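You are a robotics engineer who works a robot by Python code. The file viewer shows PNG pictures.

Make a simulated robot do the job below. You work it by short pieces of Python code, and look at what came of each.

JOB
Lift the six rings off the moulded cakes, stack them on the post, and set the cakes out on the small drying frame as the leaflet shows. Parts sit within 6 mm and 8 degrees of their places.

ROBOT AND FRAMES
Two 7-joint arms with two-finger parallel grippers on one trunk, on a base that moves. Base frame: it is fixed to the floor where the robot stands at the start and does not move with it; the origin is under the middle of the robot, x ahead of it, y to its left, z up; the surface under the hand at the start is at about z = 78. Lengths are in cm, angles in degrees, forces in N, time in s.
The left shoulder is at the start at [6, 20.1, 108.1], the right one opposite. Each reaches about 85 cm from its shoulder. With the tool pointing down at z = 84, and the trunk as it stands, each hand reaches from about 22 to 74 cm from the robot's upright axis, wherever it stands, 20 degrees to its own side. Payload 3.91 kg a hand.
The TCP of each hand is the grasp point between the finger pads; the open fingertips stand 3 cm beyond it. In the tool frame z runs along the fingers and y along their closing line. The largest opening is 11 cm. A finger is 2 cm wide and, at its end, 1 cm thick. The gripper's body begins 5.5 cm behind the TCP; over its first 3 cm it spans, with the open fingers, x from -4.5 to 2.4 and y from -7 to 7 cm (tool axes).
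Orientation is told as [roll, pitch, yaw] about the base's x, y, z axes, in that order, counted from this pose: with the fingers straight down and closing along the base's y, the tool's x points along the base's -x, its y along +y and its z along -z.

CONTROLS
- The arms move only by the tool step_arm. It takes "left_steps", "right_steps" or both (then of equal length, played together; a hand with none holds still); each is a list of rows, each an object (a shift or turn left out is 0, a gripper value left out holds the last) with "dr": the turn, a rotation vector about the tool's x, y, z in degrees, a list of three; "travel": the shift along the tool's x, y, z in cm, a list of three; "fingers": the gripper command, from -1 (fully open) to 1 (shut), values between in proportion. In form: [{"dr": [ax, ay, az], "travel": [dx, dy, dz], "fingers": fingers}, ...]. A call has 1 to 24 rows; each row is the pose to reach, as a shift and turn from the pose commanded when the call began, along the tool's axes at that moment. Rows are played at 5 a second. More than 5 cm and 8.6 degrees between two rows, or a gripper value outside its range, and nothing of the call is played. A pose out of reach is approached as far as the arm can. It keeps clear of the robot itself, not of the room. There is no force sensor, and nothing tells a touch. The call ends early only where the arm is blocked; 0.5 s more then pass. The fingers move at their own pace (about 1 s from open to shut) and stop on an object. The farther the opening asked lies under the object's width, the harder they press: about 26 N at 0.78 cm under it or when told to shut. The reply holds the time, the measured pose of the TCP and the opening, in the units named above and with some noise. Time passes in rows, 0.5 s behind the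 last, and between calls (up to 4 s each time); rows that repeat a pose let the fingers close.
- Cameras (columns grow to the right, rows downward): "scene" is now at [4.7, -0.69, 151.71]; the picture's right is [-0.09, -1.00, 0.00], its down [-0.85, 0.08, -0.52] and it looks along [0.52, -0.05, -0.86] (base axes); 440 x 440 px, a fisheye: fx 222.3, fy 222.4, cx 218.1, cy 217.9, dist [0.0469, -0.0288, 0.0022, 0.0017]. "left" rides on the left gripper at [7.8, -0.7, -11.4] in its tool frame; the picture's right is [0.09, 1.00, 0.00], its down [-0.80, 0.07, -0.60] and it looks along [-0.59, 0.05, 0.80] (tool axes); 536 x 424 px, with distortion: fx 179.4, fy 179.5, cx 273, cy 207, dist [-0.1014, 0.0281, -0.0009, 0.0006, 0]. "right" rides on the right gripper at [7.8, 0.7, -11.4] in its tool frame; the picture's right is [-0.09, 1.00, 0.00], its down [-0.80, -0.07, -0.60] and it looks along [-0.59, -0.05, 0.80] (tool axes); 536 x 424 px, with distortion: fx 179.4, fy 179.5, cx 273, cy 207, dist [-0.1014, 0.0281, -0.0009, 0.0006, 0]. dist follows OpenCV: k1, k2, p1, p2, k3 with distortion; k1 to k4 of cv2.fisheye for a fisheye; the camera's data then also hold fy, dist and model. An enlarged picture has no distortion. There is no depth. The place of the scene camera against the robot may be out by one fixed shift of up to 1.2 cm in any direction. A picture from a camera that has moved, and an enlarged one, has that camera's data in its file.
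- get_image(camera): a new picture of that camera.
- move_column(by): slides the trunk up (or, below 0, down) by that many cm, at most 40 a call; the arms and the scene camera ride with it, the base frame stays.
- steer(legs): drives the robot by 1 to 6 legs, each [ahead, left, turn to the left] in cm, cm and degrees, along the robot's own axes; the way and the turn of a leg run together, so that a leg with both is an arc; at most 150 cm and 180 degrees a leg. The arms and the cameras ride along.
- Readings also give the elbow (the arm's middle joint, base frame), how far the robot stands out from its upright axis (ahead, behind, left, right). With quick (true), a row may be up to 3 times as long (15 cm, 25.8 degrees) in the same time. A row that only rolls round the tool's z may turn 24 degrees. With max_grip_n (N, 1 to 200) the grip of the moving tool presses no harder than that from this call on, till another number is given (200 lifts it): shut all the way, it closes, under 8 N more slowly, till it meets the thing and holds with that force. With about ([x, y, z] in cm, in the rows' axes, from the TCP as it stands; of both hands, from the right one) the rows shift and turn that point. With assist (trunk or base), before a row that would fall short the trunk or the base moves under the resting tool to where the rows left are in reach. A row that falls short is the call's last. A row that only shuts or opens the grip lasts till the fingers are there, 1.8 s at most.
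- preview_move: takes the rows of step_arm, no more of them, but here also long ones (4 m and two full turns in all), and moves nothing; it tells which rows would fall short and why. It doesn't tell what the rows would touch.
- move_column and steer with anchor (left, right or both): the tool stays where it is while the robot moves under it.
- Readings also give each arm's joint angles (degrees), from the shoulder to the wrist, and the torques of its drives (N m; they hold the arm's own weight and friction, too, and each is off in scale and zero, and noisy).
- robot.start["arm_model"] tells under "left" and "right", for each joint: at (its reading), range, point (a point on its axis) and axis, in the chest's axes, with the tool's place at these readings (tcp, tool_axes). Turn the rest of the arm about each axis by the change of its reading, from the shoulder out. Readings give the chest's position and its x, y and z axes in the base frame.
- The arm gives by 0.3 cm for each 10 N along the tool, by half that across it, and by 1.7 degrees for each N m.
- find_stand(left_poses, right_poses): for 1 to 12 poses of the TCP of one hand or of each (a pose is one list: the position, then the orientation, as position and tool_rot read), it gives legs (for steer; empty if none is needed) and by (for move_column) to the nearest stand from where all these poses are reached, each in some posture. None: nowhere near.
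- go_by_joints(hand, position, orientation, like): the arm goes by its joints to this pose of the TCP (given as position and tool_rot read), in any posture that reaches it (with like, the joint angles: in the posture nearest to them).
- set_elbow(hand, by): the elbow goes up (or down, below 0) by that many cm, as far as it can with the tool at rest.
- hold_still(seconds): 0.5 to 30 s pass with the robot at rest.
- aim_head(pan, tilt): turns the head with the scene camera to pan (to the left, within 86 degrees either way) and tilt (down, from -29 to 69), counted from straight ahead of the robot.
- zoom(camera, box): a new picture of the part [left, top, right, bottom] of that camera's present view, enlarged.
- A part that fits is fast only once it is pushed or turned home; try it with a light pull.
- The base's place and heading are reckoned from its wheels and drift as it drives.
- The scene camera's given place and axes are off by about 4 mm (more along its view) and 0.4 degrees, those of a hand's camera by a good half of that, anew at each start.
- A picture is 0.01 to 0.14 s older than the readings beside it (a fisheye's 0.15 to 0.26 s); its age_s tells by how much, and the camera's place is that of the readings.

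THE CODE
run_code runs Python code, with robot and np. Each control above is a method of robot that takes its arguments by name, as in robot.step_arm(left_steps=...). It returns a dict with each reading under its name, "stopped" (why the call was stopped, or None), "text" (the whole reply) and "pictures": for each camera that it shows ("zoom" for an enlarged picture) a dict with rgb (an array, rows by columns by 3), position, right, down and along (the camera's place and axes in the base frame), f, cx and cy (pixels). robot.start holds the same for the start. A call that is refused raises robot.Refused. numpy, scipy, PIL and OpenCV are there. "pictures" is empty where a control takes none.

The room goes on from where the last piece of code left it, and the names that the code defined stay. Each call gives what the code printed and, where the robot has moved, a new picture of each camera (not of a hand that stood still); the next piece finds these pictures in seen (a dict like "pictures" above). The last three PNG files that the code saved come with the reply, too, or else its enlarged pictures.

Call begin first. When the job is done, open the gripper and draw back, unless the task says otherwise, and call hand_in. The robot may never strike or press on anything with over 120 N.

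Request:
begin()

```text
The code runs in /workdir/runs/start0.
t: 0.0
left_position: [47.85, 20.43, 108.05]
left_tool_rot: [-0.1, 0.1, 0.0]
left_opening: 11.0
left_joint angles: [-10.5, 23.0, -1.5, 89.0, -20.2, 72.4, 16.0]
left_joint torques: [-3.93, -10.93, 2.32, -5.94, 0.11, 0.01, 0.02]
left_elbow: [19.29, 28.4, 138.02]
right_position: [35.19, -13.16, 112.35]
right_tool_rot: [0.1, 0.1, 0.1]
right_opening: 10.99
right_joint angles: [-17.7, 7.1, 10.3, 106.7, -19.4, 76.8, 34.3]
right_joint torques: [-2.75, -7.74, 1.67, -6.86, 0.06, 0.03, 0.06]
right_elbow: [10.13, -30.6, 140.07]
trunk travel left (down, up): [-52.5, 6.5]
robot x, y, heading: [-0.19, -0.25, -0.0]
stands out: [52.4, 28.7, 35.3, 37.7]
chest position: [0.21, 0.05, 108.07]
chest axes: [[1.0, 0.0, -0.0016], [0.0, 1.0, -0.0001], [0.0016, 0.0001, 1.0]]
head pan, tilt: [-5.3, 58.7]
at 0 s; pictures: scene, right, left
```

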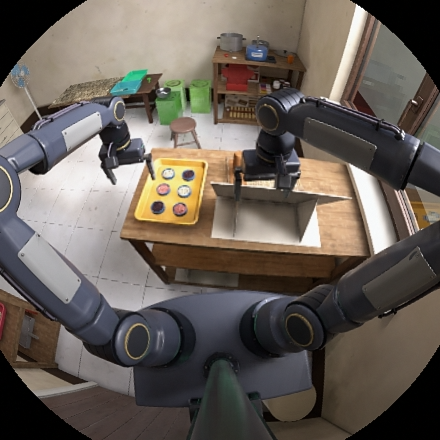

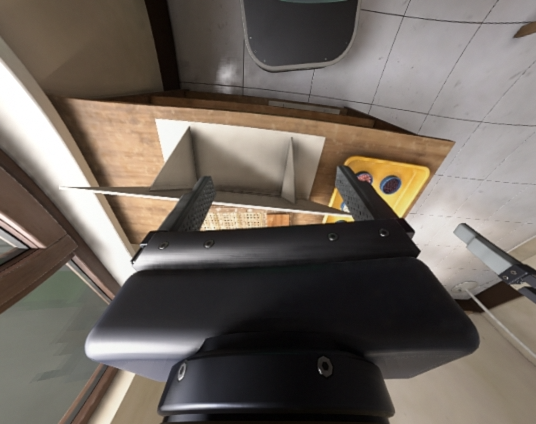

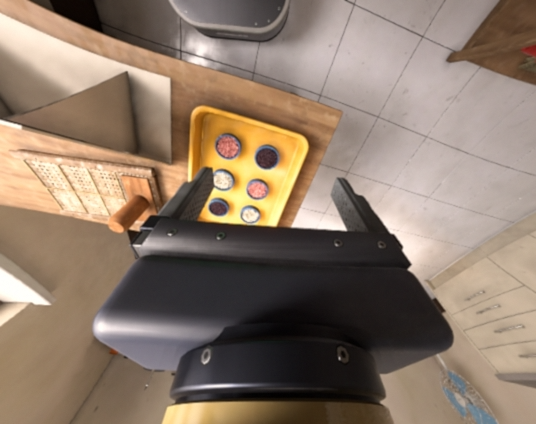

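```python
print(robot.start.keys())
for k,v in robot.start['pictures'].items():
    print(k,{a:(b if a!='rgb' else b.shape) for a,b in v.items()})
print(robot.start['arm_model'])
r=robot.zoom(camera='scene',box=[120,130,240,250])
r=robot.zoom(camera='scene',box=[200,130,360,260])
r=robot.zoom(camera='left',box=[0,100,200,260])
print(r['text'])
```

```text
dict_keys(['stopped', 'text', 't', 'left_position', 'left_tool_rot', 'left_opening', 'left_joint angles', 'left_joint torques', 'left_elbow', 'right_position', 'right_tool_rot', 'right_opening', 'right_joint angles', 'right_joint torques', 'right_elbow', 'trunk travel left (down, up)', 'robot x, y, heading', 'stands out', 'chest position', 'chest axes', 'head pan, tilt', 'pictures', 'arm_model'])
scene {'position': array([  4.7 ,  -0.69, 151.71]), 'right': array([-9.300e-02, -9.957e-01,  2.000e-04]), 'down': array([-0.8515,  0.0794, -0.5183]), 'along': array([ 0.5161, -0.0484, -0.8552]), 'f': 222.3, 'cx': 218.1, 'cy': 217.9, 'fy': 222.4, 'dist': array([ 0.0469, -0.0288,  0.0022,  0.0017]), 'model': 'fisheye', 'age_s': 0.222, 'rgb': (440, 440, 3)}
right {'position': array([ 27.5 , -12.65, 123.84]), 'right': array([0.0881, 0.9961, 0.0016]), 'down': array([ 0.8015, -0.0719,  0.5938]), 'along': array([ 0.5916, -0.051 , -0.8047]), 'f': 179.4, 'cx': 273.0, 'cy': 207.0, 'fy': 179.5, 'dist': array([-0.1014,  0.0281, -0.0009,  0.0006,  0.    ]), 'model': 'radial', 'age_s': 0.045, 'rgb': (424, 536, 3)}
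left {'position': array([ 40.12,  19.7 , 119.48]), 'right': array([-0.0875,  0.9961,  0.    ]), 'down': array([0.801 , 0.0703, 0.5946]), 'along': array([ 0.5923,  0.052 , -0.804 ]), 'f': 179.4, 'cx': 273.0, 'cy': 207.0, 'fy': 179.5, 'dist': array([-0.1014,  0.0281, -0.0009,  0.0006,  0.    ]), 'model': 'radial', 'age_s': 0.027, 'rgb': (424, 536, 3)}
{'left': {'at': [-10.46, 23.03, -1.46, 88.96, -20.21, 72.36, 16.01], 'range': [[-129.0, 129.0], [-84.0, 118.0], [-147.0, 147.0], [2.0, 152.0], [-164.0, 164.0], [-115.0, 115.0], [-172.0, 172.0]], 'point': [[5.86, 14.62, -15.09], [5.83, 20.13, 0.03], [9.72, 22.66, 9.05], [18.79, 28.54, 30.1], [27.94, 25.92, 27.09], [47.39, 20.34, 20.7], [47.4, 20.34, 13.7]], 'axis': [[-0.0015, 0.3428, 0.9394], [0.182, 0.9238, -0.3369], [-0.3834, -0.2488, -0.8895], [0.1589, 0.9309, -0.3289], [-0.9166, 0.2629, 0.3012], [0.2758, 0.9612, 0.0006], [-0.0021, 0.0, 1.0]], 'slides': [False, False, False, False, False, False, False], 'tcp': [47.43, 20.34, 0.2], 'tool_axes': [[-1.0, 0.0, -0.0021], [0.0, 1.0, 0.0], [0.0021, 0.0, -1.0]]}, 'right': {'at': [-17.71, 7.14, 10.31, 106.71, -19.43, 76.78, 34.29], 'range': [[-129.0, 129.0], [-84.0, 118.0], [-147.0, 147.0], [2.0, 152.0], [-164.0, 164.0], [-115.0, 115.0], [-172.0, 172.0]], 'point': [[5.86, -14.63, -15.09], [5.83, -20.15, 0.03], [7.02, -23.24, 9.61], [9.78, -30.45, 31.98], [17.82, -24.97, 29.71], [34.89, -13.34, 24.9], [34.91, -13.34, 17.9]], 'axis': [[0.0015, 0.343, -0.9394], [-0.3048, 0.8948, 0.3262], [0.1169, -0.3048, 0.9452], [-0.469, 0.822, 0.3231], [0.8048, 0.5484, -0.2269], [-0.5633, 0.8262, -0.001], [0.0021, 0.0002, -1.0]], 'slides': [False, False, False, False, False, False, False], 'tcp': [34.94, -13.34, 4.4], 'tool_axes': [[-1.0, 0.0001, -0.0021], [0.0001, 1.0, 0.0002], [0.0021, 0.0002, -1.0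]]}}
2.40 times; it has an f, cx and cy of its own
at 0 s; pictures: 002_zoom.png, 003_zoom.png, 004_zoom.png
```

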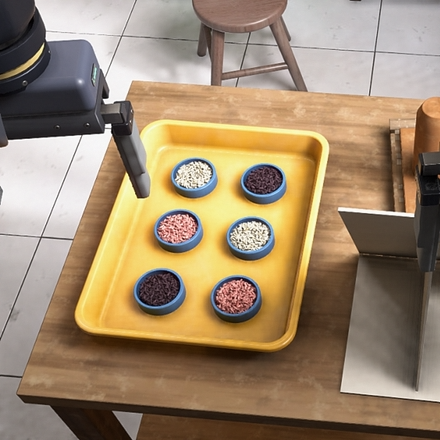

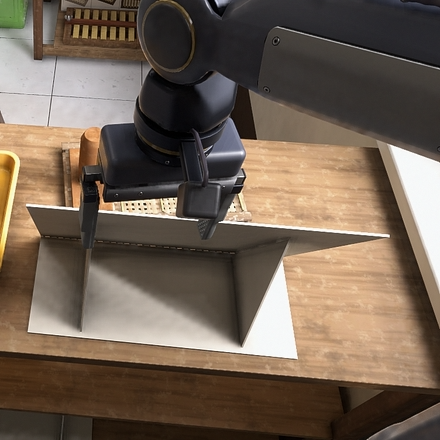

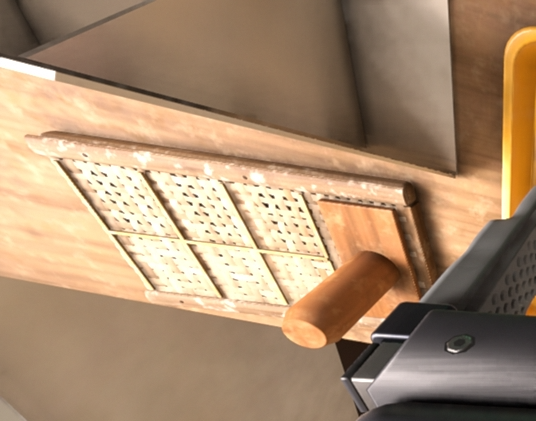

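```python
import cv2
from scipy.spatial.transform import Rotation as Rot
from PIL import Image
np.set_printoptions(precision=2,suppress=True)
R0=np.diag([-1.,1,-1])
def RM(rpy): return Rot.from_euler('xyz',rpy,degrees=True).as_matrix()@R0
def RPY(R): return Rot.from_matrix(R@R0.T).as_euler('xyz',degrees=True)
def Kof(p): return np.array([[p['f'],0,p['cx']],[0,p.get('fy',p['f']),p['cy']],[0,0,1.]])
def Aof(p): return np.array([p['right'],p['down'],p['along']],float).T
def ray(p,uv):
    uv=np.array(uv,float).reshape(-1,1,2); K=Kof(p); m=p.get('model')
    if m=='fisheye': n=cv2.fisheye.undistortPoints(uv,K,np.array(p['dist'],float))
    elif m=='radial': n=cv2.undistortPointsIter(uv,K,np.array(p['dist'],float),None,None,(3,100,1e-9))
    else: n=cv2.undistortPoints(uv,K,None)
    n=n.reshape(-1,2); d=np.c_[n,np.ones(len(n))]@Aof(p).T
    return d/np.linalg.norm(d,axis=1)[:,None]
def onz(p,uv,z):
    d=ray(p,uv); o=np.array(p['position']); t=(z-o[2])/d[:,2]
    q=o+d*t[:,None]
    return q[0] if len(q)==1 else q
def proj(p,X):
    X=np.array(X,float).reshape(-1,3); c=(X-np.array(p['position']))@np.linalg.inv(Aof(p)).T; K=Kof(p); m=p.get('model')
    if m=='fisheye': u,_=cv2.fisheye.projectPoints(c.reshape(-1,1,3),np.zeros(3),np.zeros(3),K,np.array(p['dist'],float))
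    else: u,_=cv2.projectPoints(c,np.zeros(3),np.zeros(3),K,np.array(p['dist'],float) if m=='radial' else None)
    return u.reshape(-1,2)
def tri(obs):
    A=np.zeros((3,3));b=np.zeros(3);L=[]
    for p,uv in obs:
        d=ray(p,uv)[0];o=np.array(p['position']);M=np.eye(3)-np.outer(d,d);A+=M;b+=M@o;L.append((M,o))
    X=np.linalg.solve(A,b)
    return X,[round(float(np.linalg.norm(M@(X-o))),2) for M,o in L]
S=robot.start['pictures']
print({k:v for k,v in r['pictures']['zoom'].items() if k!='rgb'})
sc=S['scene']
print('table',onz(sc,[[121,237],[152,149],[369,256],[347,164]],78))
print('cakes',onz(sc,[[168,174],[188,175],[163,190],[184,191],[157,207],[180,209]],80))
print('stand',onz(sc,[[211,237],[320,247]],78))
print('cake tri',tri([(sc,[180,209]),(S['left'],[228,146])]),tri([(sc,[157.5,207]),(S['left'],[267,156])]))
print('post top',tri([(sc,[238,155]),(S['left'],[116,225])]))
print('panel corners',tri([(sc,[211,182]),(S['right'],[350,214])]),tri([(sc,[351,198]),(S['right'],[60,187])]))
```

```text
{'position': array([ 40.12,  19.7 , 119.48]), 'right': array([-0.09,  1.  ,  0.  ]), 'down': array([0.8 , 0.07, 0.59]), 'along': array([ 0.59,  0.05, -0.8 ]), 'f': 431.4, 'cx': 710.7, 'cy': 281.6, 'age_s': 0.027}
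table [[ 44.03  33.67  78.  ]
 [ 93.33  24.97  78.  ]
 [ 25.46 -64.27  78.  ]
 [ 76.01 -75.79  78.  ]]
cakes [[72.59 15.17 80.  ]
 [70.91  6.26 80.  ]
 [63.7  16.93 80.  ]
 [62.18  8.03 80.  ]
 [55.28 18.99 80.  ]
 [53.4   9.67 80.  ]]
stand [[ 41.22  -1.48  78.  ]
 [ 32.58 -42.52  78.  ]]
cake tri (array([54.23, 10.16, 78.23]), [0.39, 0.39]) (array([55.59, 19.32, 79.07]), [0.41, 0.41])
post top (array([ 70.13, -14.83,  90.48]), [0.09, 0.09])
panel corners (array([ 45.39,  -2.52, 103.38]), [0.41, 0.41]) (array([ 36.38, -43.51, 103.98]), [0.32, 0.32])
at 0 s; pictures: none, as the robot has not moved
```

```python
def save(p,name,scale=1):
    im=Image.fromarray(p['rgb'])
    if scale!=1: im=im.resize((int(im.width*scale),int(im.height*scale)),Image.LANCZOS)
    im.save(name)
room=[]
for i,(pan,tilt) in enumerate([(0,30),(50,35),(85,50)]):
    r=robot.aim_head(pan=pan,tilt=tilt)
    p=r['pictures'].get('scene') or robot.get_image(camera='scene')['pictures']['scene']
    room.append(p); save(p,f'room{i}.png',2)
print(r['text'])
```

```text
t: 4.3
left_position: [47.86, 20.45, 108.07]
left_tool_rot: [-0.1, 0.1, 0.0]
left_opening: 11.0
left_joint angles: [-10.4, 23.1, -1.5, 88.8, -20.2, 72.5, 16.0]
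left_joint torques: [-3.95, -10.87, 2.39, -6.07, 0.06, 0.01, 0.02]
left_elbow: [19.29, 28.4, 138.02]
right_position: [35.17, -13.14, 112.34]
right_tool_rot: [0.1, 0.1, 0.1]
right_opening: 10.99
right_joint angles: [-17.7, 7.2, 10.3, 106.7, -19.4, 76.8, 34.3]
right_joint torques: [-2.76, -7.65, 1.72, -6.84, 0.05, 0.02, 0.05]
right_elbow: [10.13, -30.6, 140.07]
trunk travel left (down, up): [-52.5, 6.5]
robot x, y, heading: [-0.19, -0.25, -0.0]
stands out: [52.4, 28.7, 35.3, 37.7]
chest position: [0.21, 0.05, 108.07]
chest axes: [[1.0, 0.0, -0.0015], [0.0, 1.0, -0.0001], [0.0015, 0.0001, 1.0]]
head pan, tilt: [85.0, 50.0]
at 4 s; pictures: scene, room0.png, room1.png, room2.png
```

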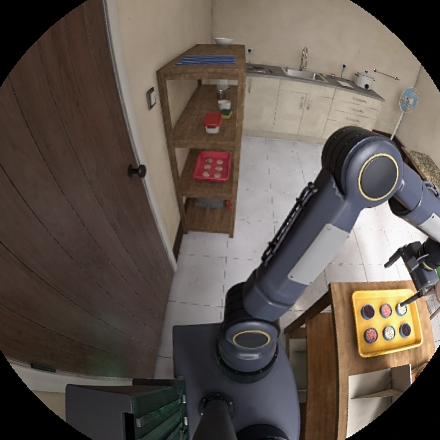

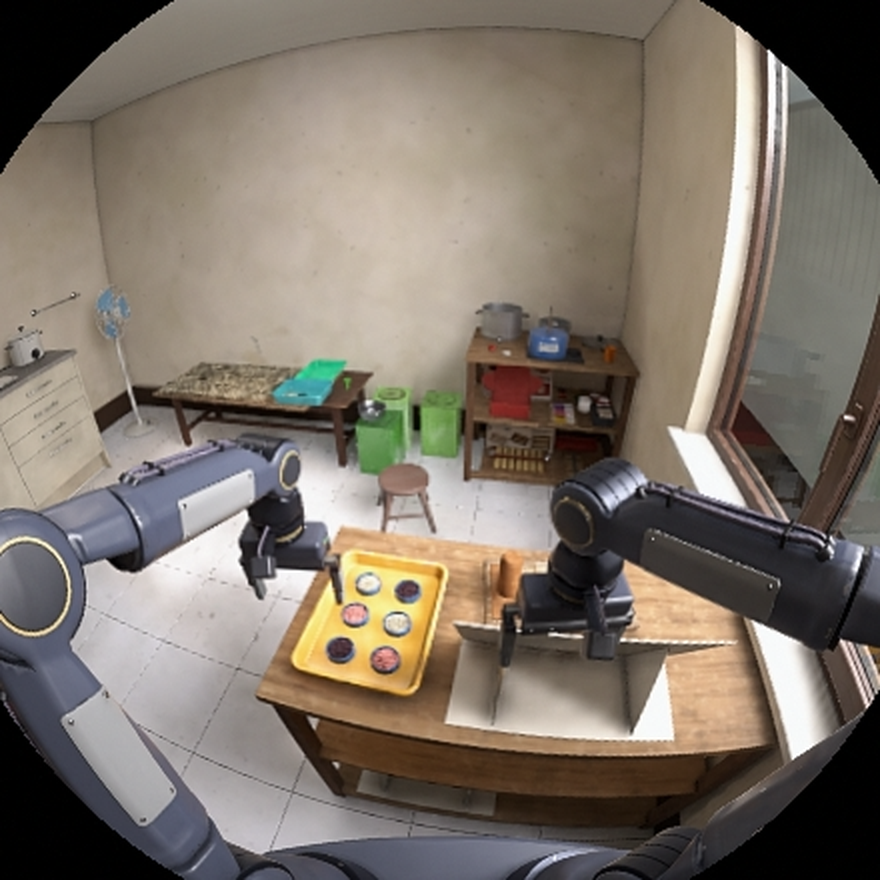

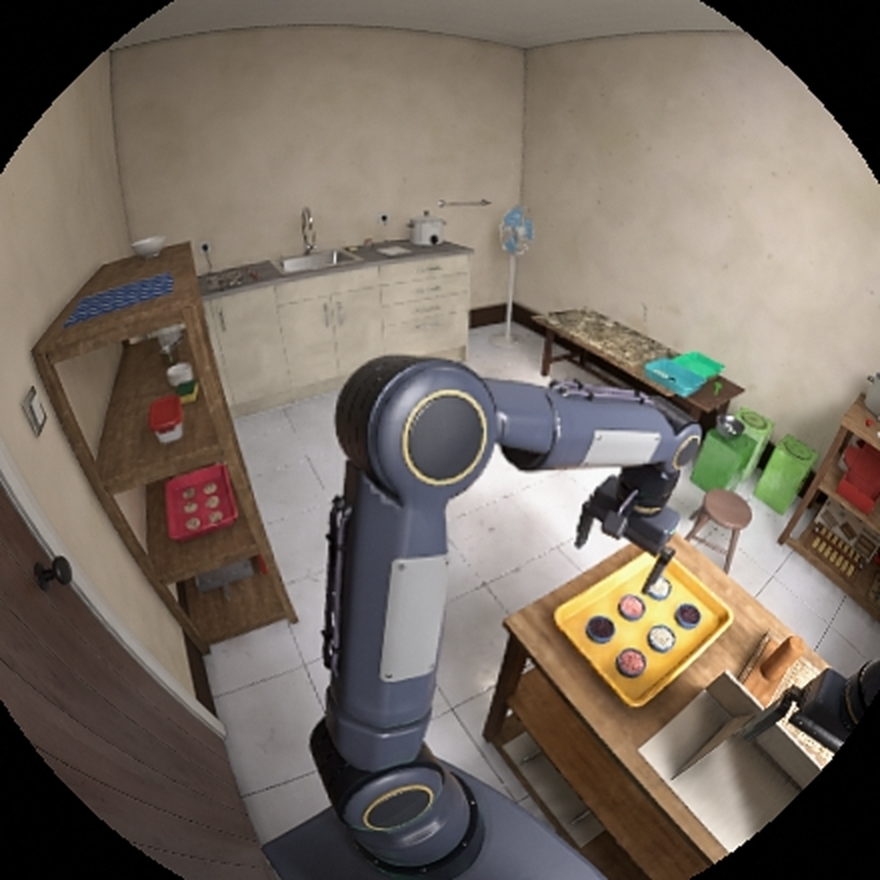

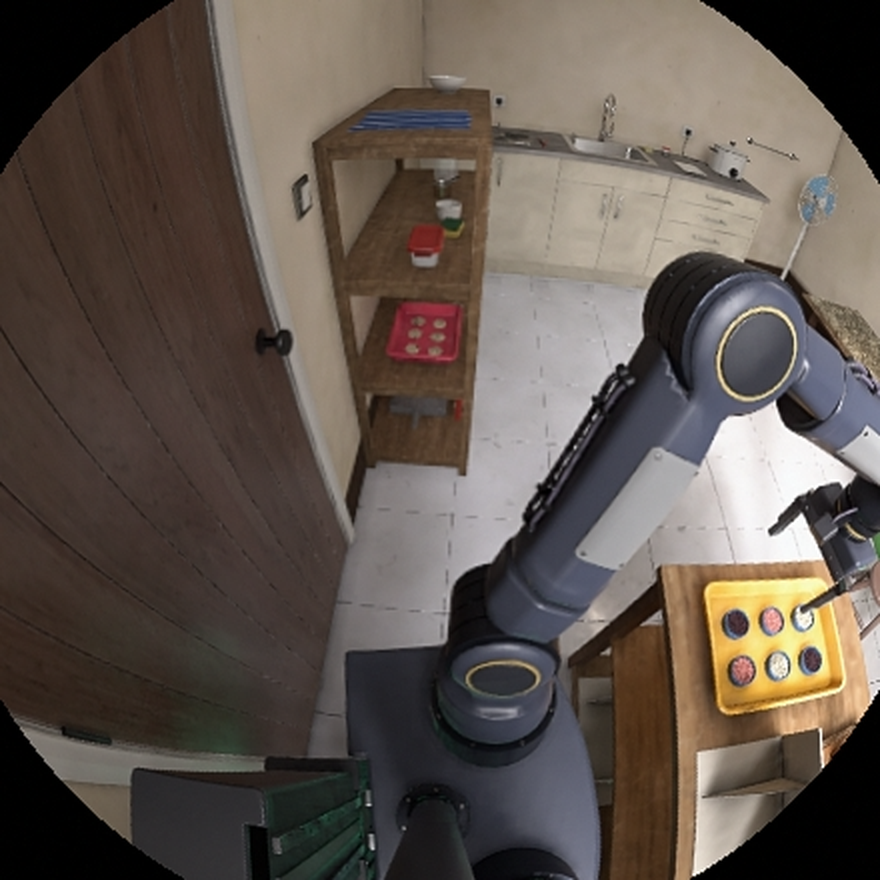

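```python
def ortho(p,z,xr,yr,res):
    xs=np.arange(xr[1],xr[0],-res); ys=np.arange(yr[1],yr[0],-res)
    X,Y=np.meshgrid(xs,ys,indexing='ij'); P=np.c_[X.ravel(),Y.ravel(),np.full(X.size,z)]
    uv=proj(p,P).reshape(X.shape+(2,)).astype(np.float32)
    front=((P-p['position'])@np.array(p['along'])>0).reshape(X.shape)
    im=cv2.remap(p['rgb'],uv[...,0],uv[...,1],cv2.INTER_CUBIC); im[~front]=0
    return im
def grid(im,xr,yr,res,step,col=(255,0,0)):
    im=im.copy()
    for x in np.arange(np.ceil(xr[0]/step)*step,xr[1],step):
        v=int(round((xr[1]-x)/res)); cv2.line(im,(0,v),(im.shape[1],v),col,1); cv2.putText(im,f'{x:g}',(2,v-2),0,0.4,col,1)
    for y in np.arange(np.ceil(yr[0]/step)*step,yr[1],step):
        u=int(round((yr[1]-y)/res)); cv2.line(im,(u,0),(u,im.shape[0]),col,1); cv2.putText(im,f'{y:g}',(u+2,12),0,0.4,col,1)
    return im
xr,yr=(-100,350),(-150,300)
for i,p in enumerate(room):
    Image.fromarray(grid(ortho(p,0,xr,yr,0.55),xr,yr,0.55,50)).save(f'floor{i}.png')
print('stool feet',onz(room[0],[[192,265],[217,265.5]],0),'seat',onz(room[0],[[202,239]],45))
print('shelf feet',onz(room[2],[[231.5,237],[185,233]],0))
print('far shelf',onz(room[0],[[234,240],[305,243]],0))
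```

```text
stool feet [[179.55  27.08   0.  ]
 [179.06   1.08   0.  ]] seat [163.29  13.82  45.  ]
shelf feet [[ 18.32 114.41   0.  ]
 [-20.75 121.96   0.  ]]
far shelf [[ 224.27  -19.17    0.  ]
 [ 215.97 -106.38    0.  ]]
at 4 s; pictures: floor0.png, floor1.png, floor2.png
```

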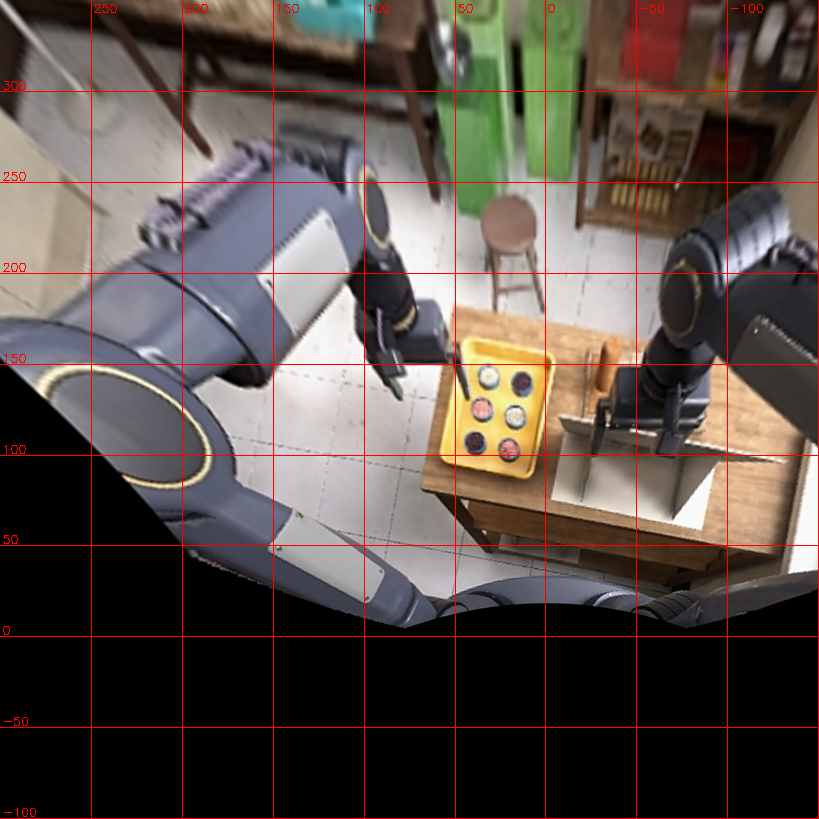

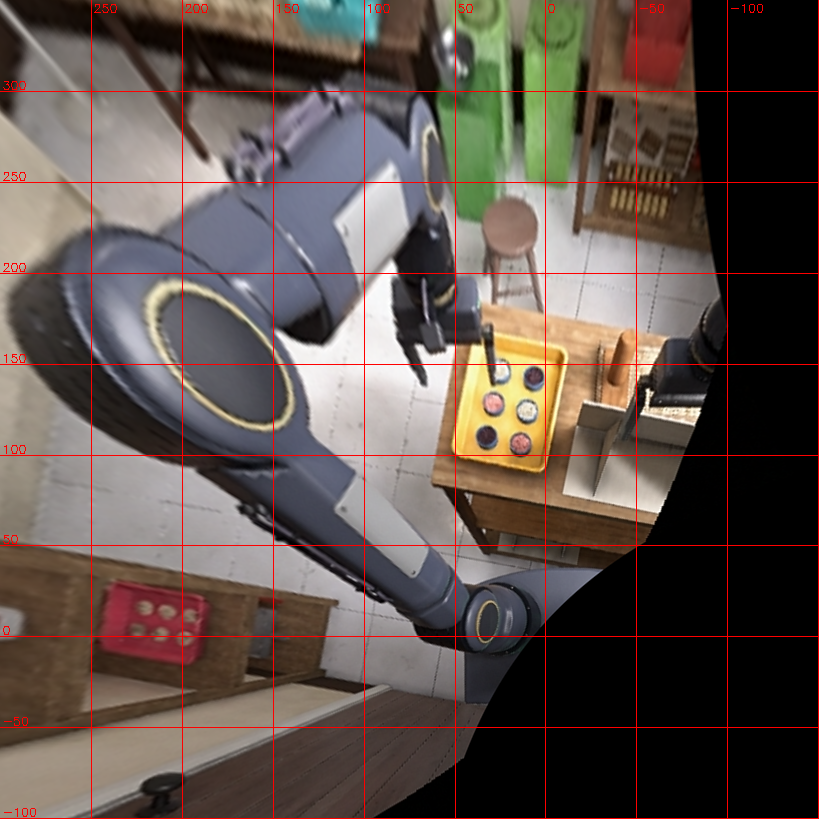

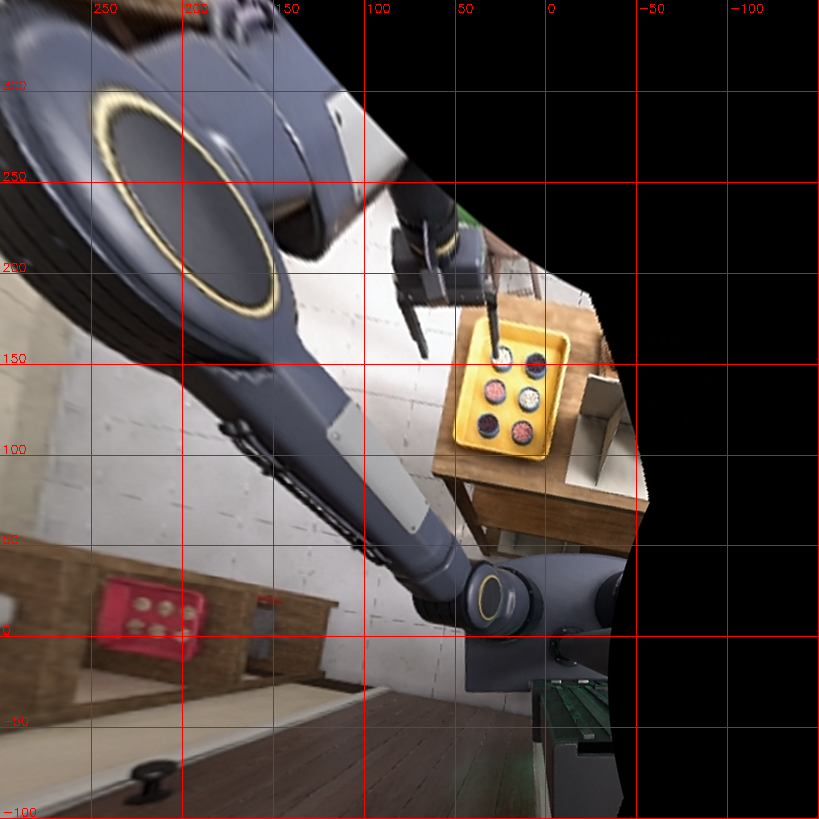

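```python
from scipy.spatial.transform import Slerp
last={}
def upd(r):
    for k,v in r.items():
        if k not in('pictures',): last[k]=v
    return r
def pose(h): return np.array(last[h+'_position'],float),RM(last[h+'_tool_rot'])
def st(h=None):
    for hh in ([h] if h else ['left','right']):
        print(hh,last[hh+'_position'],last[hh+'_tool_rot'],'open',last[hh+'_opening'],'j',last[hh+'_joint angles'],'elb',last[hh+'_elbow'])
    print('t',last['t'],'base',last['robot x, y, heading'],'out',last['stands out'],'stopped',last['stopped'])
def fcmd(w): return float(np.clip(1-2*w/11.,-1,1))
def mkrows(p0,Rr,wps,step=3.,astep=7.):
    rows=[];pa,Ra=p0,Rr
    for pb,Rb in wps:
        pb=np.array(pb,float)
        rv=Rot.from_matrix(Ra.T@Rb).as_rotvec()
        n=max(1,int(np.ceil(max(np.linalg.norm(pb-pa)/step,np.degrees(np.linalg.norm(rv))/astep))))
        for i in range(1,n+1):
            rows.append((pa+(pb-pa)*i/n,Ra@Rot.from_rotvec(rv*i/n).as_matrix()))
        pa,Ra=pb,Rb
    return rows
def rel(p0,Rr,p,R,f=None):
    d={'dr':[float(x) for x in np.degrees(Rot.from_matrix(Rr.T@R).as_rotvec())],'travel':[float(x) for x in Rr.T@(p-p0)]}
    if f is not None: d['fingers']=f
    return d
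def toR(o,Rd): 
    if o is None: return Rd
    o=np.array(o,float); return o if o.shape==(3,3) else RM(o)
def move(h,p=None,o=None,step=3.,astep=7.,w=None,**kw):
    p0,Rr=pose(h); p=p0 if p is None else np.array(p,float); R=toR(o,Rr)
    rows=mkrows(p0,Rr,[(p,R)],step,astep); base=(p0,Rr)
    while rows:
        ch,rows=rows[:24],rows[24:]
        r=upd(robot.step_arm(**{h+'_steps':[rel(*base,a,b,None if w is None else fcmd(w)) for a,b in ch]},**kw))
        base=ch[-1]
        e=np.linalg.norm(pose(h)[0]-base[0])
        if r['stopped'] or e>1.0:
            print('!! stopped',r['stopped'],'err',round(e,2)); print(r['text']); raise RuntimeError('move short')
    return r
def prev(h,wps):
    p0,Rr=pose(h)
    r=robot.preview_move(**{h+'_steps':[rel(p0,Rr,np.array(p,float),toR(o,Rr)) for p,o in wps]})
    print(r['text'])
def grip(h,w,n=1,**kw):
    return upd(robot.step_arm(**{h+'_steps':[{'fingers':fcmd(w)}]*n},**kw))
def pic(c):
    r=robot.get_image(camera=c); return r['pictures'][c]
def zm(c,box): return robot.zoom(camera=c,box=[int(b) for b in box])['pictures']['zoom']
upd(robot.aim_head(pan=40,tilt=60))
upd(robot.move_column(by=6)); st()
move('left',[35,14,118.3],[0,0,0]); st()
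```

```text
left [47.81, 20.43, 113.92] [-0.1, 0.2, 0.0] open 11.0 j [-10.7, 23.1, -1.9, 88.9, -20.0, 72.4, 15.9] elb [18.94, 28.47, 144.16]
right [35.42, -13.42, 118.32] [0.1, 0.1, 0.1] open 10.99 j [-17.7, 7.3, 10.2, 106.6, -19.4, 76.8, 34.2] elb [10.31, -30.62, 146.14]
t 7.1 base [-0.19, -0.25, -0.0] out [52.4, 28.7, 35.2, 37.7] stopped None
left [34.79, 13.78, 118.51] [-0.1, 0.0, 0.0] open 11.0 j [-22.8, 5.6, 4.4, 107.6, -18.8, 76.9, 33.1] elb [9.25, 30.43, 146.15]
right [35.37, -13.22, 118.4] [0.1, 0.1, 0.1] open 10.99 j [-17.8, 7.3, 10.2, 106.4, -19.4, 76.9, 34.2] elb [10.31, -30.62, 146.14]
t 9.3 base [-0.19, -0.25, -0.0] out [40.6, 28.7, 37.7, 37.7] stopped None
at 9 s; pictures: scene, right, left
```

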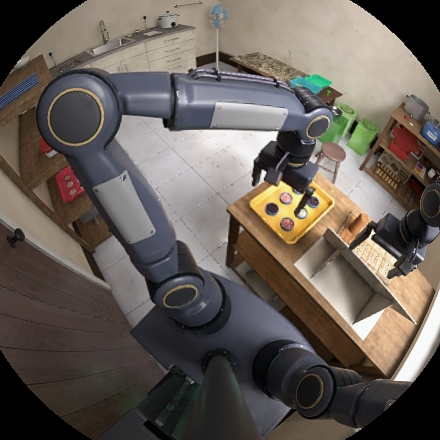

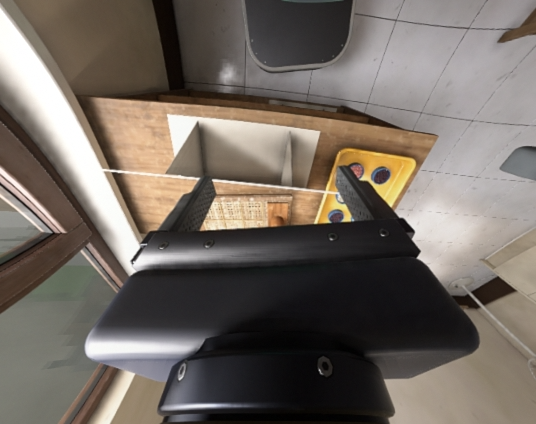

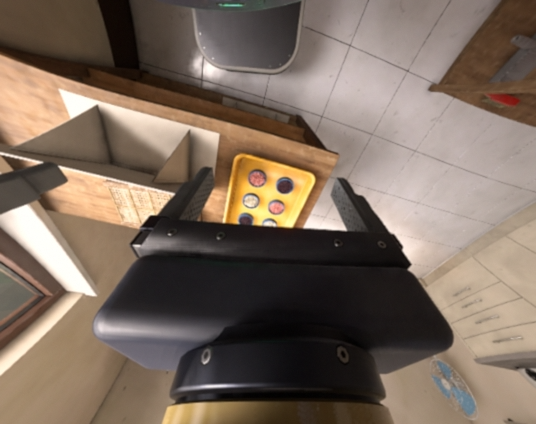

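```python
th=np.radians(-10.3); U=np.array([[np.cos(th),np.sin(th)],[-np.sin(th),np.cos(th)]])
def uv(p): return np.array(p)[...,:2]@U.T
L=seen['left'];Rr_=seen['right']
for z in (10,20,30): print(z,onz(L,[[248,72],[200,45],[297,55]],z),onz(Rr_,[[295,71],[248,50],[352,45]],z))
print('table corner',uv(onz(L,[[338,153]],78)),uv(onz(Rr_,[[438,134]],78)))
for z in (90,100,110): print('knob',z,uv(onz(room[2],[[143,171]],z)),uv(onz(room[1],[[31,286]],z)))
print(tri([(room[2],[143,171]),(seen['scene'],[21,234])]))
print('shelf',uv(onz(L,[[430,89]],0)))
```

```text
10 [[ 24.26  -0.95  10.  ]
 [ 13.96 -26.37  10.  ]
 [ 14.23  24.84  10.  ]] [[ 24.01  -0.23  10.  ]
 [ 12.35 -24.61  10.  ]
 [ 14.54  29.93  10.  ]]
20 [[ 24.49   0.23  20.  ]
 [ 15.04 -23.07  20.  ]
 [ 15.29  23.87  20.  ]] [[ 24.31  -1.27  20.  ]
 [ 13.62 -23.62  20.  ]
 [ 15.63  26.37  20.  ]]
30 [[ 24.71   1.41  30.  ]
 [ 16.13 -19.77  30.  ]
 [ 16.35  22.9   30.  ]] [[ 24.61  -2.31  30.  ]
 [ 14.9  -22.63  30.  ]
 [ 16.72  22.82  30.  ]]
table corner [36.69 41.47] [36.61 41.89]
knob 90 [-46.76  86.28] [-47.65  84.75]
knob 100 [-39.89  73.85] [-40.03  73.02]
knob 110 [-33.02  61.42] [-32.4  61.3]
(array([-26.42,  81.48,  98.34]), [0.41, 0.41])
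shelf [ -0.66 115.63]
at 9 s; pictures: none, as the robot has not moved
```

```python
upd(robot.aim_head(pan=0,tilt=65))
r=upd(robot.steer(legs=[[0,0,-10.3],[2,70,0]])); st()
```

```text
left [49.94, 74.39, 118.52] [0.1, 0.0, -9.4] open 11.0 j [-22.8, 5.6, 4.4, 107.6, -18.8, 76.9, 33.1] elb [27.54, 94.78, 145.93]
right [46.23, 47.37, 118.31] [0.0, 0.1, -9.4] open 10.99 j [-17.8, 7.3, 10.2, 106.4, -19.4, 76.9, 34.2] elb [18.54, 34.55, 146.0]
t 15.7 base [13.43, 65.98, -9.5] out [40.6, 28.7, 37.7, 37.7] stopped None
at 16 s; pictures: scene, right, left
```

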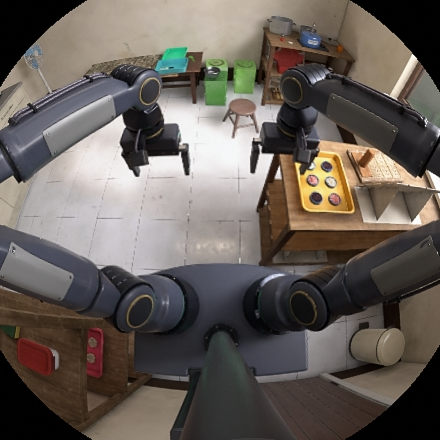

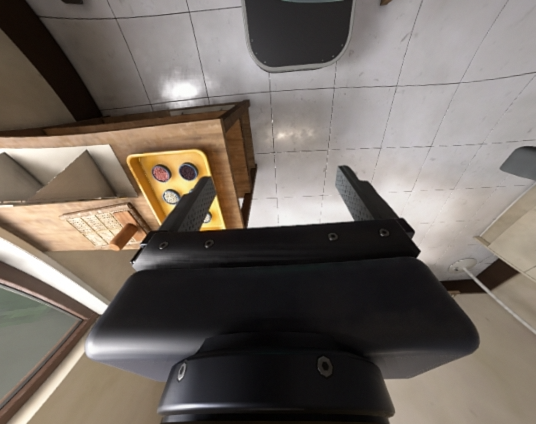

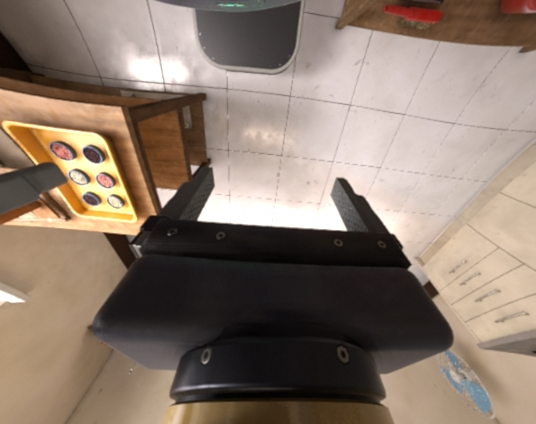

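```python
L=seen['left'];Rr_=seen['right'];sc=seen['scene']
print('me',uv(np.array(last['robot x, y, heading'][:2])))
print('table corner',uv(onz(L,[[128,107]],78)),uv(onz(Rr_,[[221,117]],78)),'leg',uv(onz(L,[[206,95]],0)))
print('shelf',uv(onz(L,[[336,28]],0)))
print('stool',uv(onz(sc,[[234,138],[257,134],[223,125]],0)))
def goto(u,v,hd=None):
    x,y,h=last['robot x, y, heading']; t=U.T@np.array([u,v])-np.array([x,y]); a=np.radians(h)
    legs=[[float(np.cos(a)*t[0]+np.sin(a)*t[1]),float(-np.sin(a)*t[0]+np.cos(a)*t[1]),0]]
    r=upd(robot.steer(legs=legs)); print('at',uv(np.array(last['robot x, y, heading'][:2])),last['robot x, y, heading'][2],r['stopped']); return r
goto(5,79); goto(40,84)
```

```text
me [ 1.42 67.32]
table corner [36.97 42.84] [36.29 40.8 ] leg [39.76 39.64]
shelf [ -0.42 112.85]
stool [[164.87  54.73]
 [171.93  31.3 ]
 [183.99  65.58]]
at [ 5.  79.3] -9.3 None
at [38.59 83.66] -9.2 None
at 20 s; pictures: scene, right, left
```

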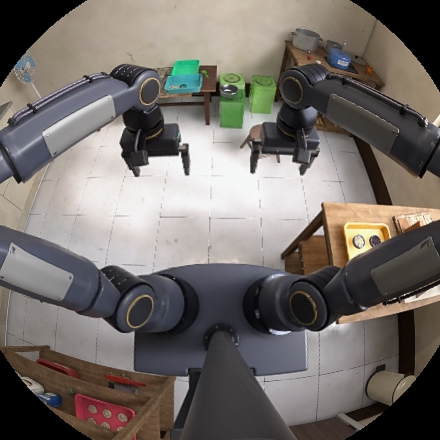

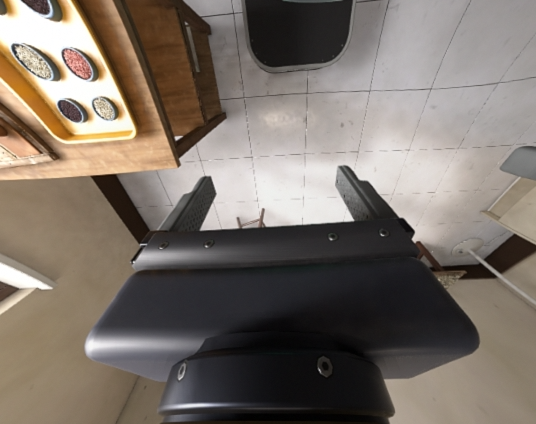

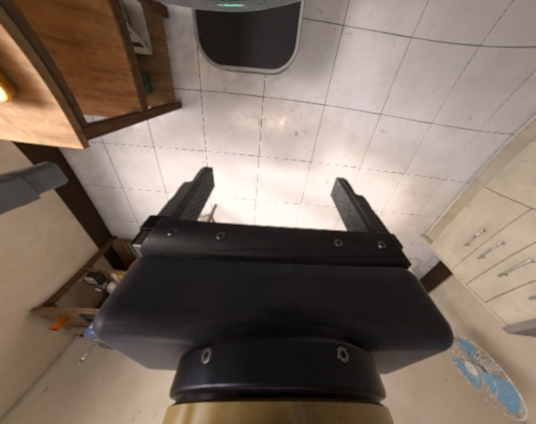

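```python
goto(118,100)
r=upd(robot.steer(legs=[[0,0,-90]])); st()
pA=r['pictures'].get('scene') or pic('scene'); save(pA,'a.png',2)
```

```text
at [116.77  99.37] -9.0 None
left [141.27, 40.26, 118.53] [0.1, 0.0, -98.8] open 11.0 j [-22.8, 5.7, 4.4, 107.6, -18.8, 76.9, 33.1] elb [161.59, 62.91, 146.09]
right [114.31, 43.64, 118.29] [0.0, 0.1, -98.8] open 10.99 j [-17.7, 7.4, 10.2, 106.4, -19.4, 76.9, 34.1] elb [101.37, 71.1, 145.99]
t 28.7 base [133.03, 76.51, -98.8] out [40.6, 28.7, 37.7, 37.7] stopped None
at 29 s; pictures: scene, right, left, a.png
```

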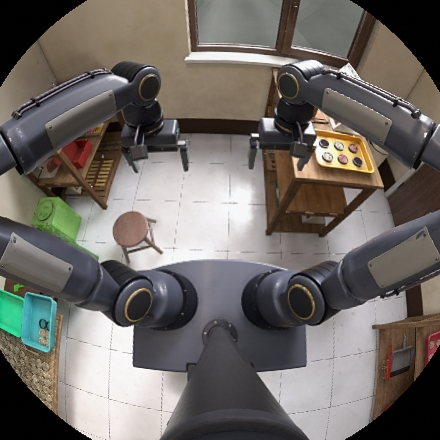

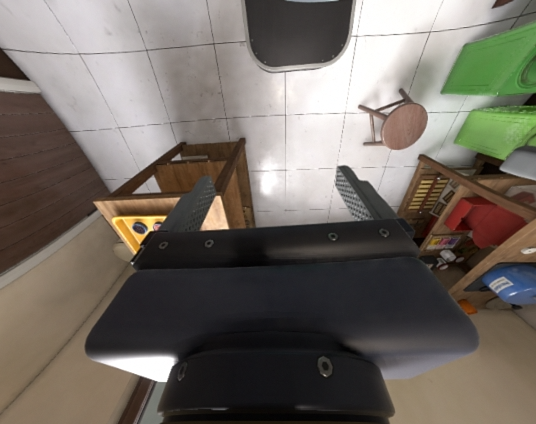

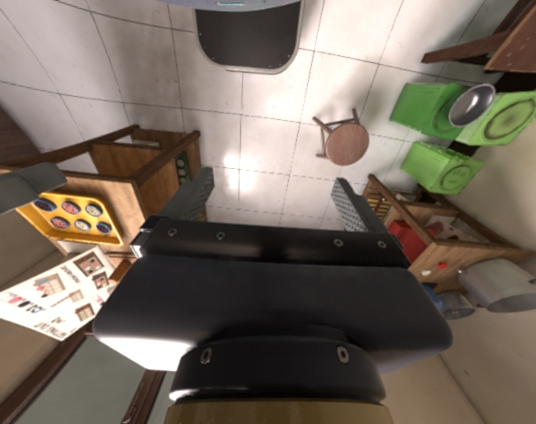

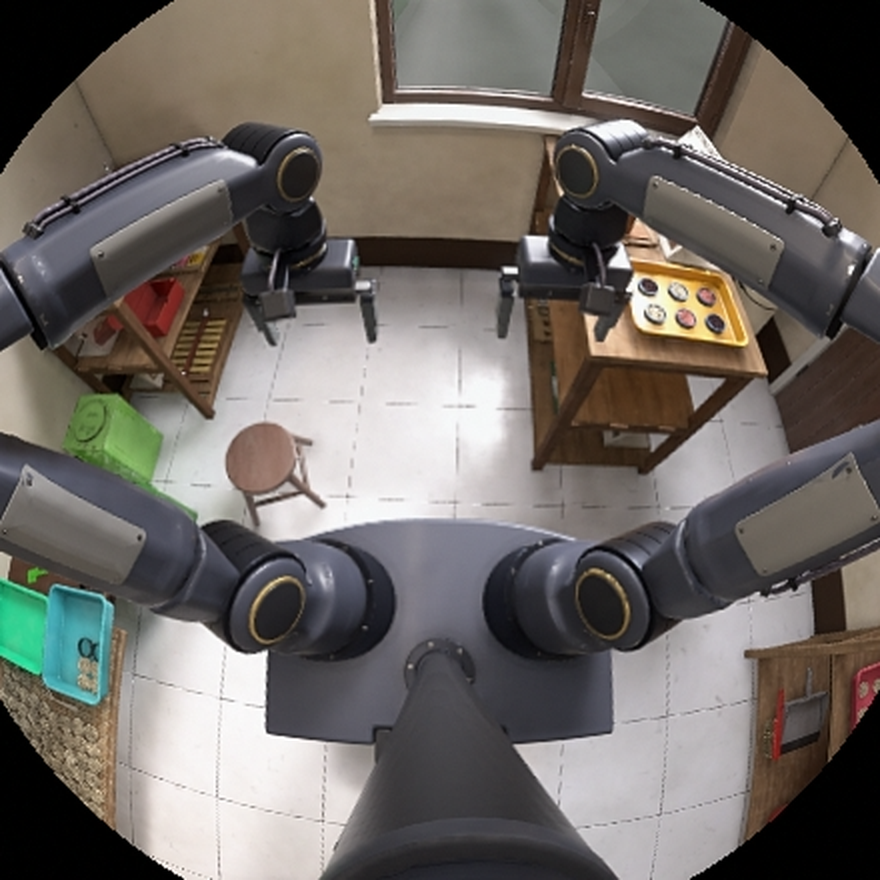

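```python
L=seen['left'];Rr_=seen['right'];sc=seen['scene']
print('me',uv(np.array(last['robot x, y, heading'][:2])))
print('table corner',uv(onz(L,[[134,178]],78)),uv(onz(Rr_,[[219,193],[93,201]],78)),'leg',uv(onz(Rr_,[[245,138]],0)),uv(onz(sc,[[294,180],[272,69]],78)))
print('stool',uv(onz(sc,[[162,253],[156,221]],0)),uv(onz(L,[[313,118],[317,156]],0)),uv(onz(Rr_,[[359,106],[363,145]],0)))
r=upd(robot.steer(legs=[[0,0,-91.5]])); st()
```

```text
me [117.21  99.06]
table corner [87.16 41.14] [[84.94 40.38]
 [34.96 40.26]] leg [83.5  37.94] [[ 84.9   39.18]
 [ 81.94 -62.87]]
stool [[160.09  52.32]
 [168.25  26.49]] [[160.32  54.04]
 [169.55  28.2 ]] [[161.12  54.98]
 [169.24  28.63]]
left [96.29, 69.36, 118.38] [0.1, 0.0, 169.5] open 11.0 j [-22.8, 5.7, 4.4, 107.6, -18.8, 76.9, 33.1] elb [118.32, 48.22, 146.22]
right [100.54, 96.29, 118.39] [-0.1, 0.0, 169.4] open 10.99 j [-17.7, 7.4, 10.2, 106.4, -19.4, 76.9, 34.1] elb [128.37, 108.49, 145.77]
t 32.9 base [133.04, 76.86, 169.5] out [40.6, 28.7, 37.7, 37.7] stopped None
at 33 s; pictures: scene, right, left
```

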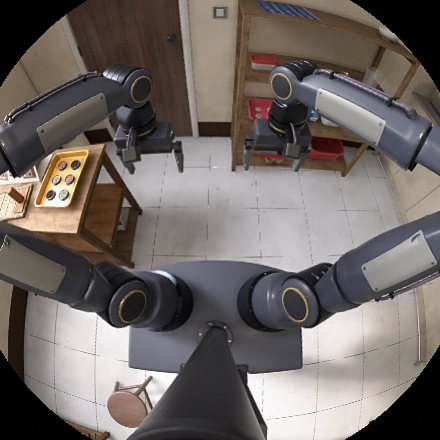

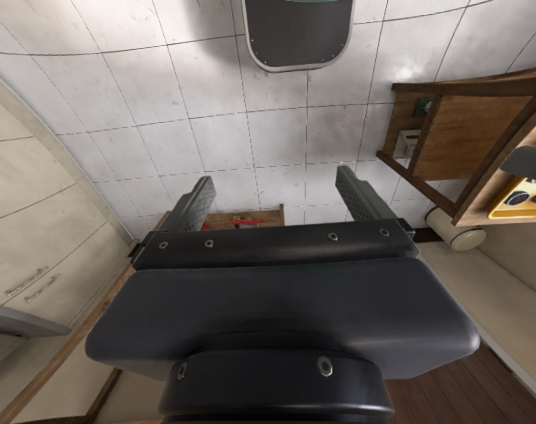

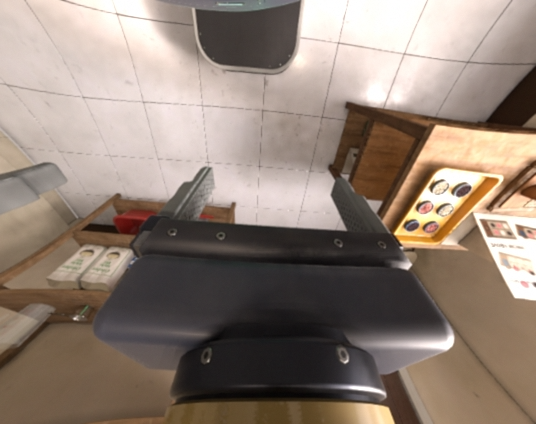

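```python
goto(121,90); goto(121,45); goto(119,0); st()
upd(robot.aim_head(pan=0,tilt=50))
```

```text
at [121.14  90.09] 169.4 None
at [120.6   46.81] 169.4 None
at [119.19   1.25] 169.8 None
left [81.31, -27.64, 118.34] [0.0, 0.1, 169.8] open 11.0 j [-22.8, 5.7, 4.4, 107.6, -18.8, 76.9, 33.1] elb [103.7, -48.29, 146.27]
right [85.46, -0.69, 118.29] [0.0, 0.1, 169.8] open 10.99 j [-17.7, 7.4, 10.2, 106.4, -19.4, 76.9, 34.1] elb [113.49, 11.87, 146.12]
t 40.4 base [117.49, -20.08, 169.8] out [40.6, 28.7, 37.7, 37.6] stopped None
at 42 s; pictures: scene, right, left
```

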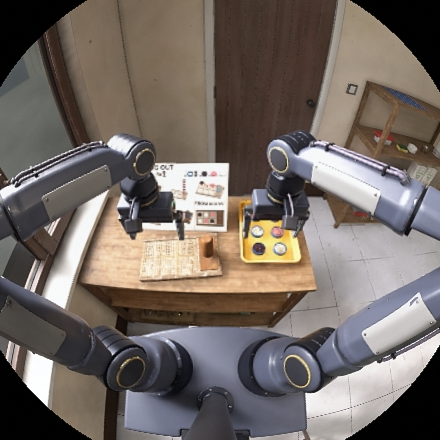

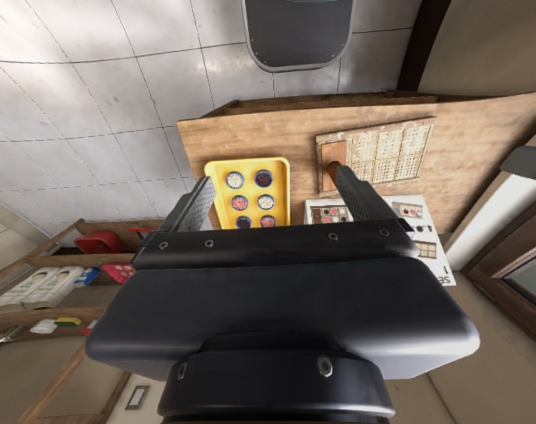

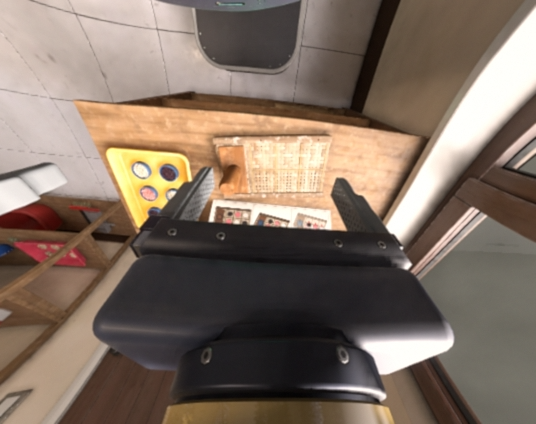

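```python
WO=np.array([117.49,-20.08,0]); WR=Rot.from_euler('z',169.8,degrees=True).as_matrix()
def toW(p): return (np.array(p,float)-WO)@WR
def Wp(p):
    q=dict(p); q['position']=toW(p['position'])
    for k in('right','down','along'): q[k]=np.array(p[k],float)@WR
    return q
def pose(h): return toW(last[h+'_position']),WR.T@RM(last[h+'_tool_rot'])
def st(h=None):
    for hh in ([h] if h else ['left','right']):
        p,R=pose(hh); print(hh,p,RPY(R),'open',last[hh+'_opening'],'j',last[hh+'_joint angles'],'elb',toW(last[hh+'_elbow']))
    print('t',last['t'],'base',last['robot x, y, heading'],'chest',last['chest position'],'stopped',last['stopped'])
def pic(c): return Wp(robot.get_image(camera=c)['pictures'][c])
def zm(c,box): return Wp(robot.zoom(camera=c,box=[int(b) for b in box])['pictures']['zoom'])
st()
move('left',[27,33,112],[0,0,0]); st('left')
z1=zm('scene',[130,150,240,260])
```

```text
left [ 34.27  13.81 118.34] [ 0.1  0.1 -0. ] open 11.0 j [-22.8, 5.7, 4.4, 107.6, -18.8, 76.9, 33.1] elb [  8.58  30.21 146.27]
right [ 34.95 -13.45 118.29] [0.  0.1 0. ] open 10.99 j [-17.7, 7.4, 10.2, 106.4, -19.4, 76.9, 34.1] elb [  9.59 -30.74 146.12]
t 41.6 base [117.49, -20.06, 169.8] chest [117.82, -20.13, 113.98] stopped None
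left [ 26.96  33.12 112.1 ] [ 0.  -0.2 -0.1] open 11.0 j [-4.9, -12.7, -17.0, 123.0, -25.4, 66.9, -2.2] elb [ -1.94  31.97 144.75]
t 43.7 base [117.49, -20.07, 169.8] chest [117.84, -20.17, 113.98] stopped None
at 44 s; pictures: scene, left, 034_zoom.png
```

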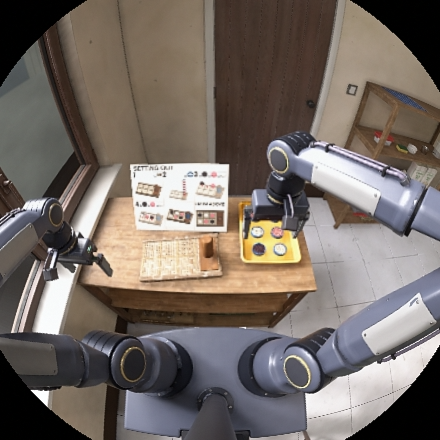

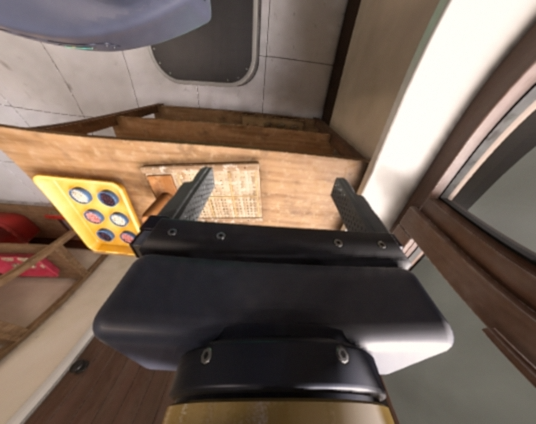

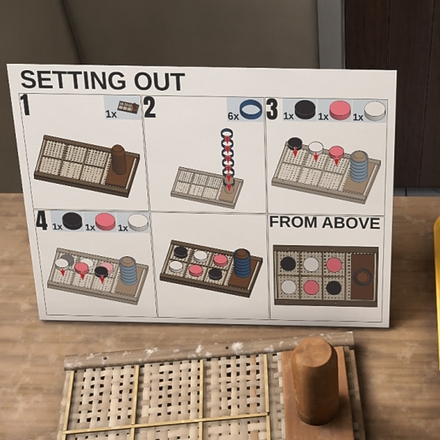

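```python
a=zm('scene',[130,160,185,215]); b=zm('scene',[178,160,233,215]); c=zm('scene',[130,192,185,237]); d=zm('scene',[178,192,233,237])
Image.fromarray(np.hstack([a['rgb'],b['rgb']])).resize((1320,660),Image.LANCZOS).save('l1.png')
im=np.hstack([c['rgb'],d['rgb']]); Image.fromarray(im).resize((int(im.shape[1]*1.5),int(im.shape[0]*1.5)),Image.LANCZOS).save('l2.png')
fz=zm('scene',[132,215,232,300]); save(fz,'l3.png',2)
```

```text
at 44 s; pictures: l1.png, l2.png, l3.png
```

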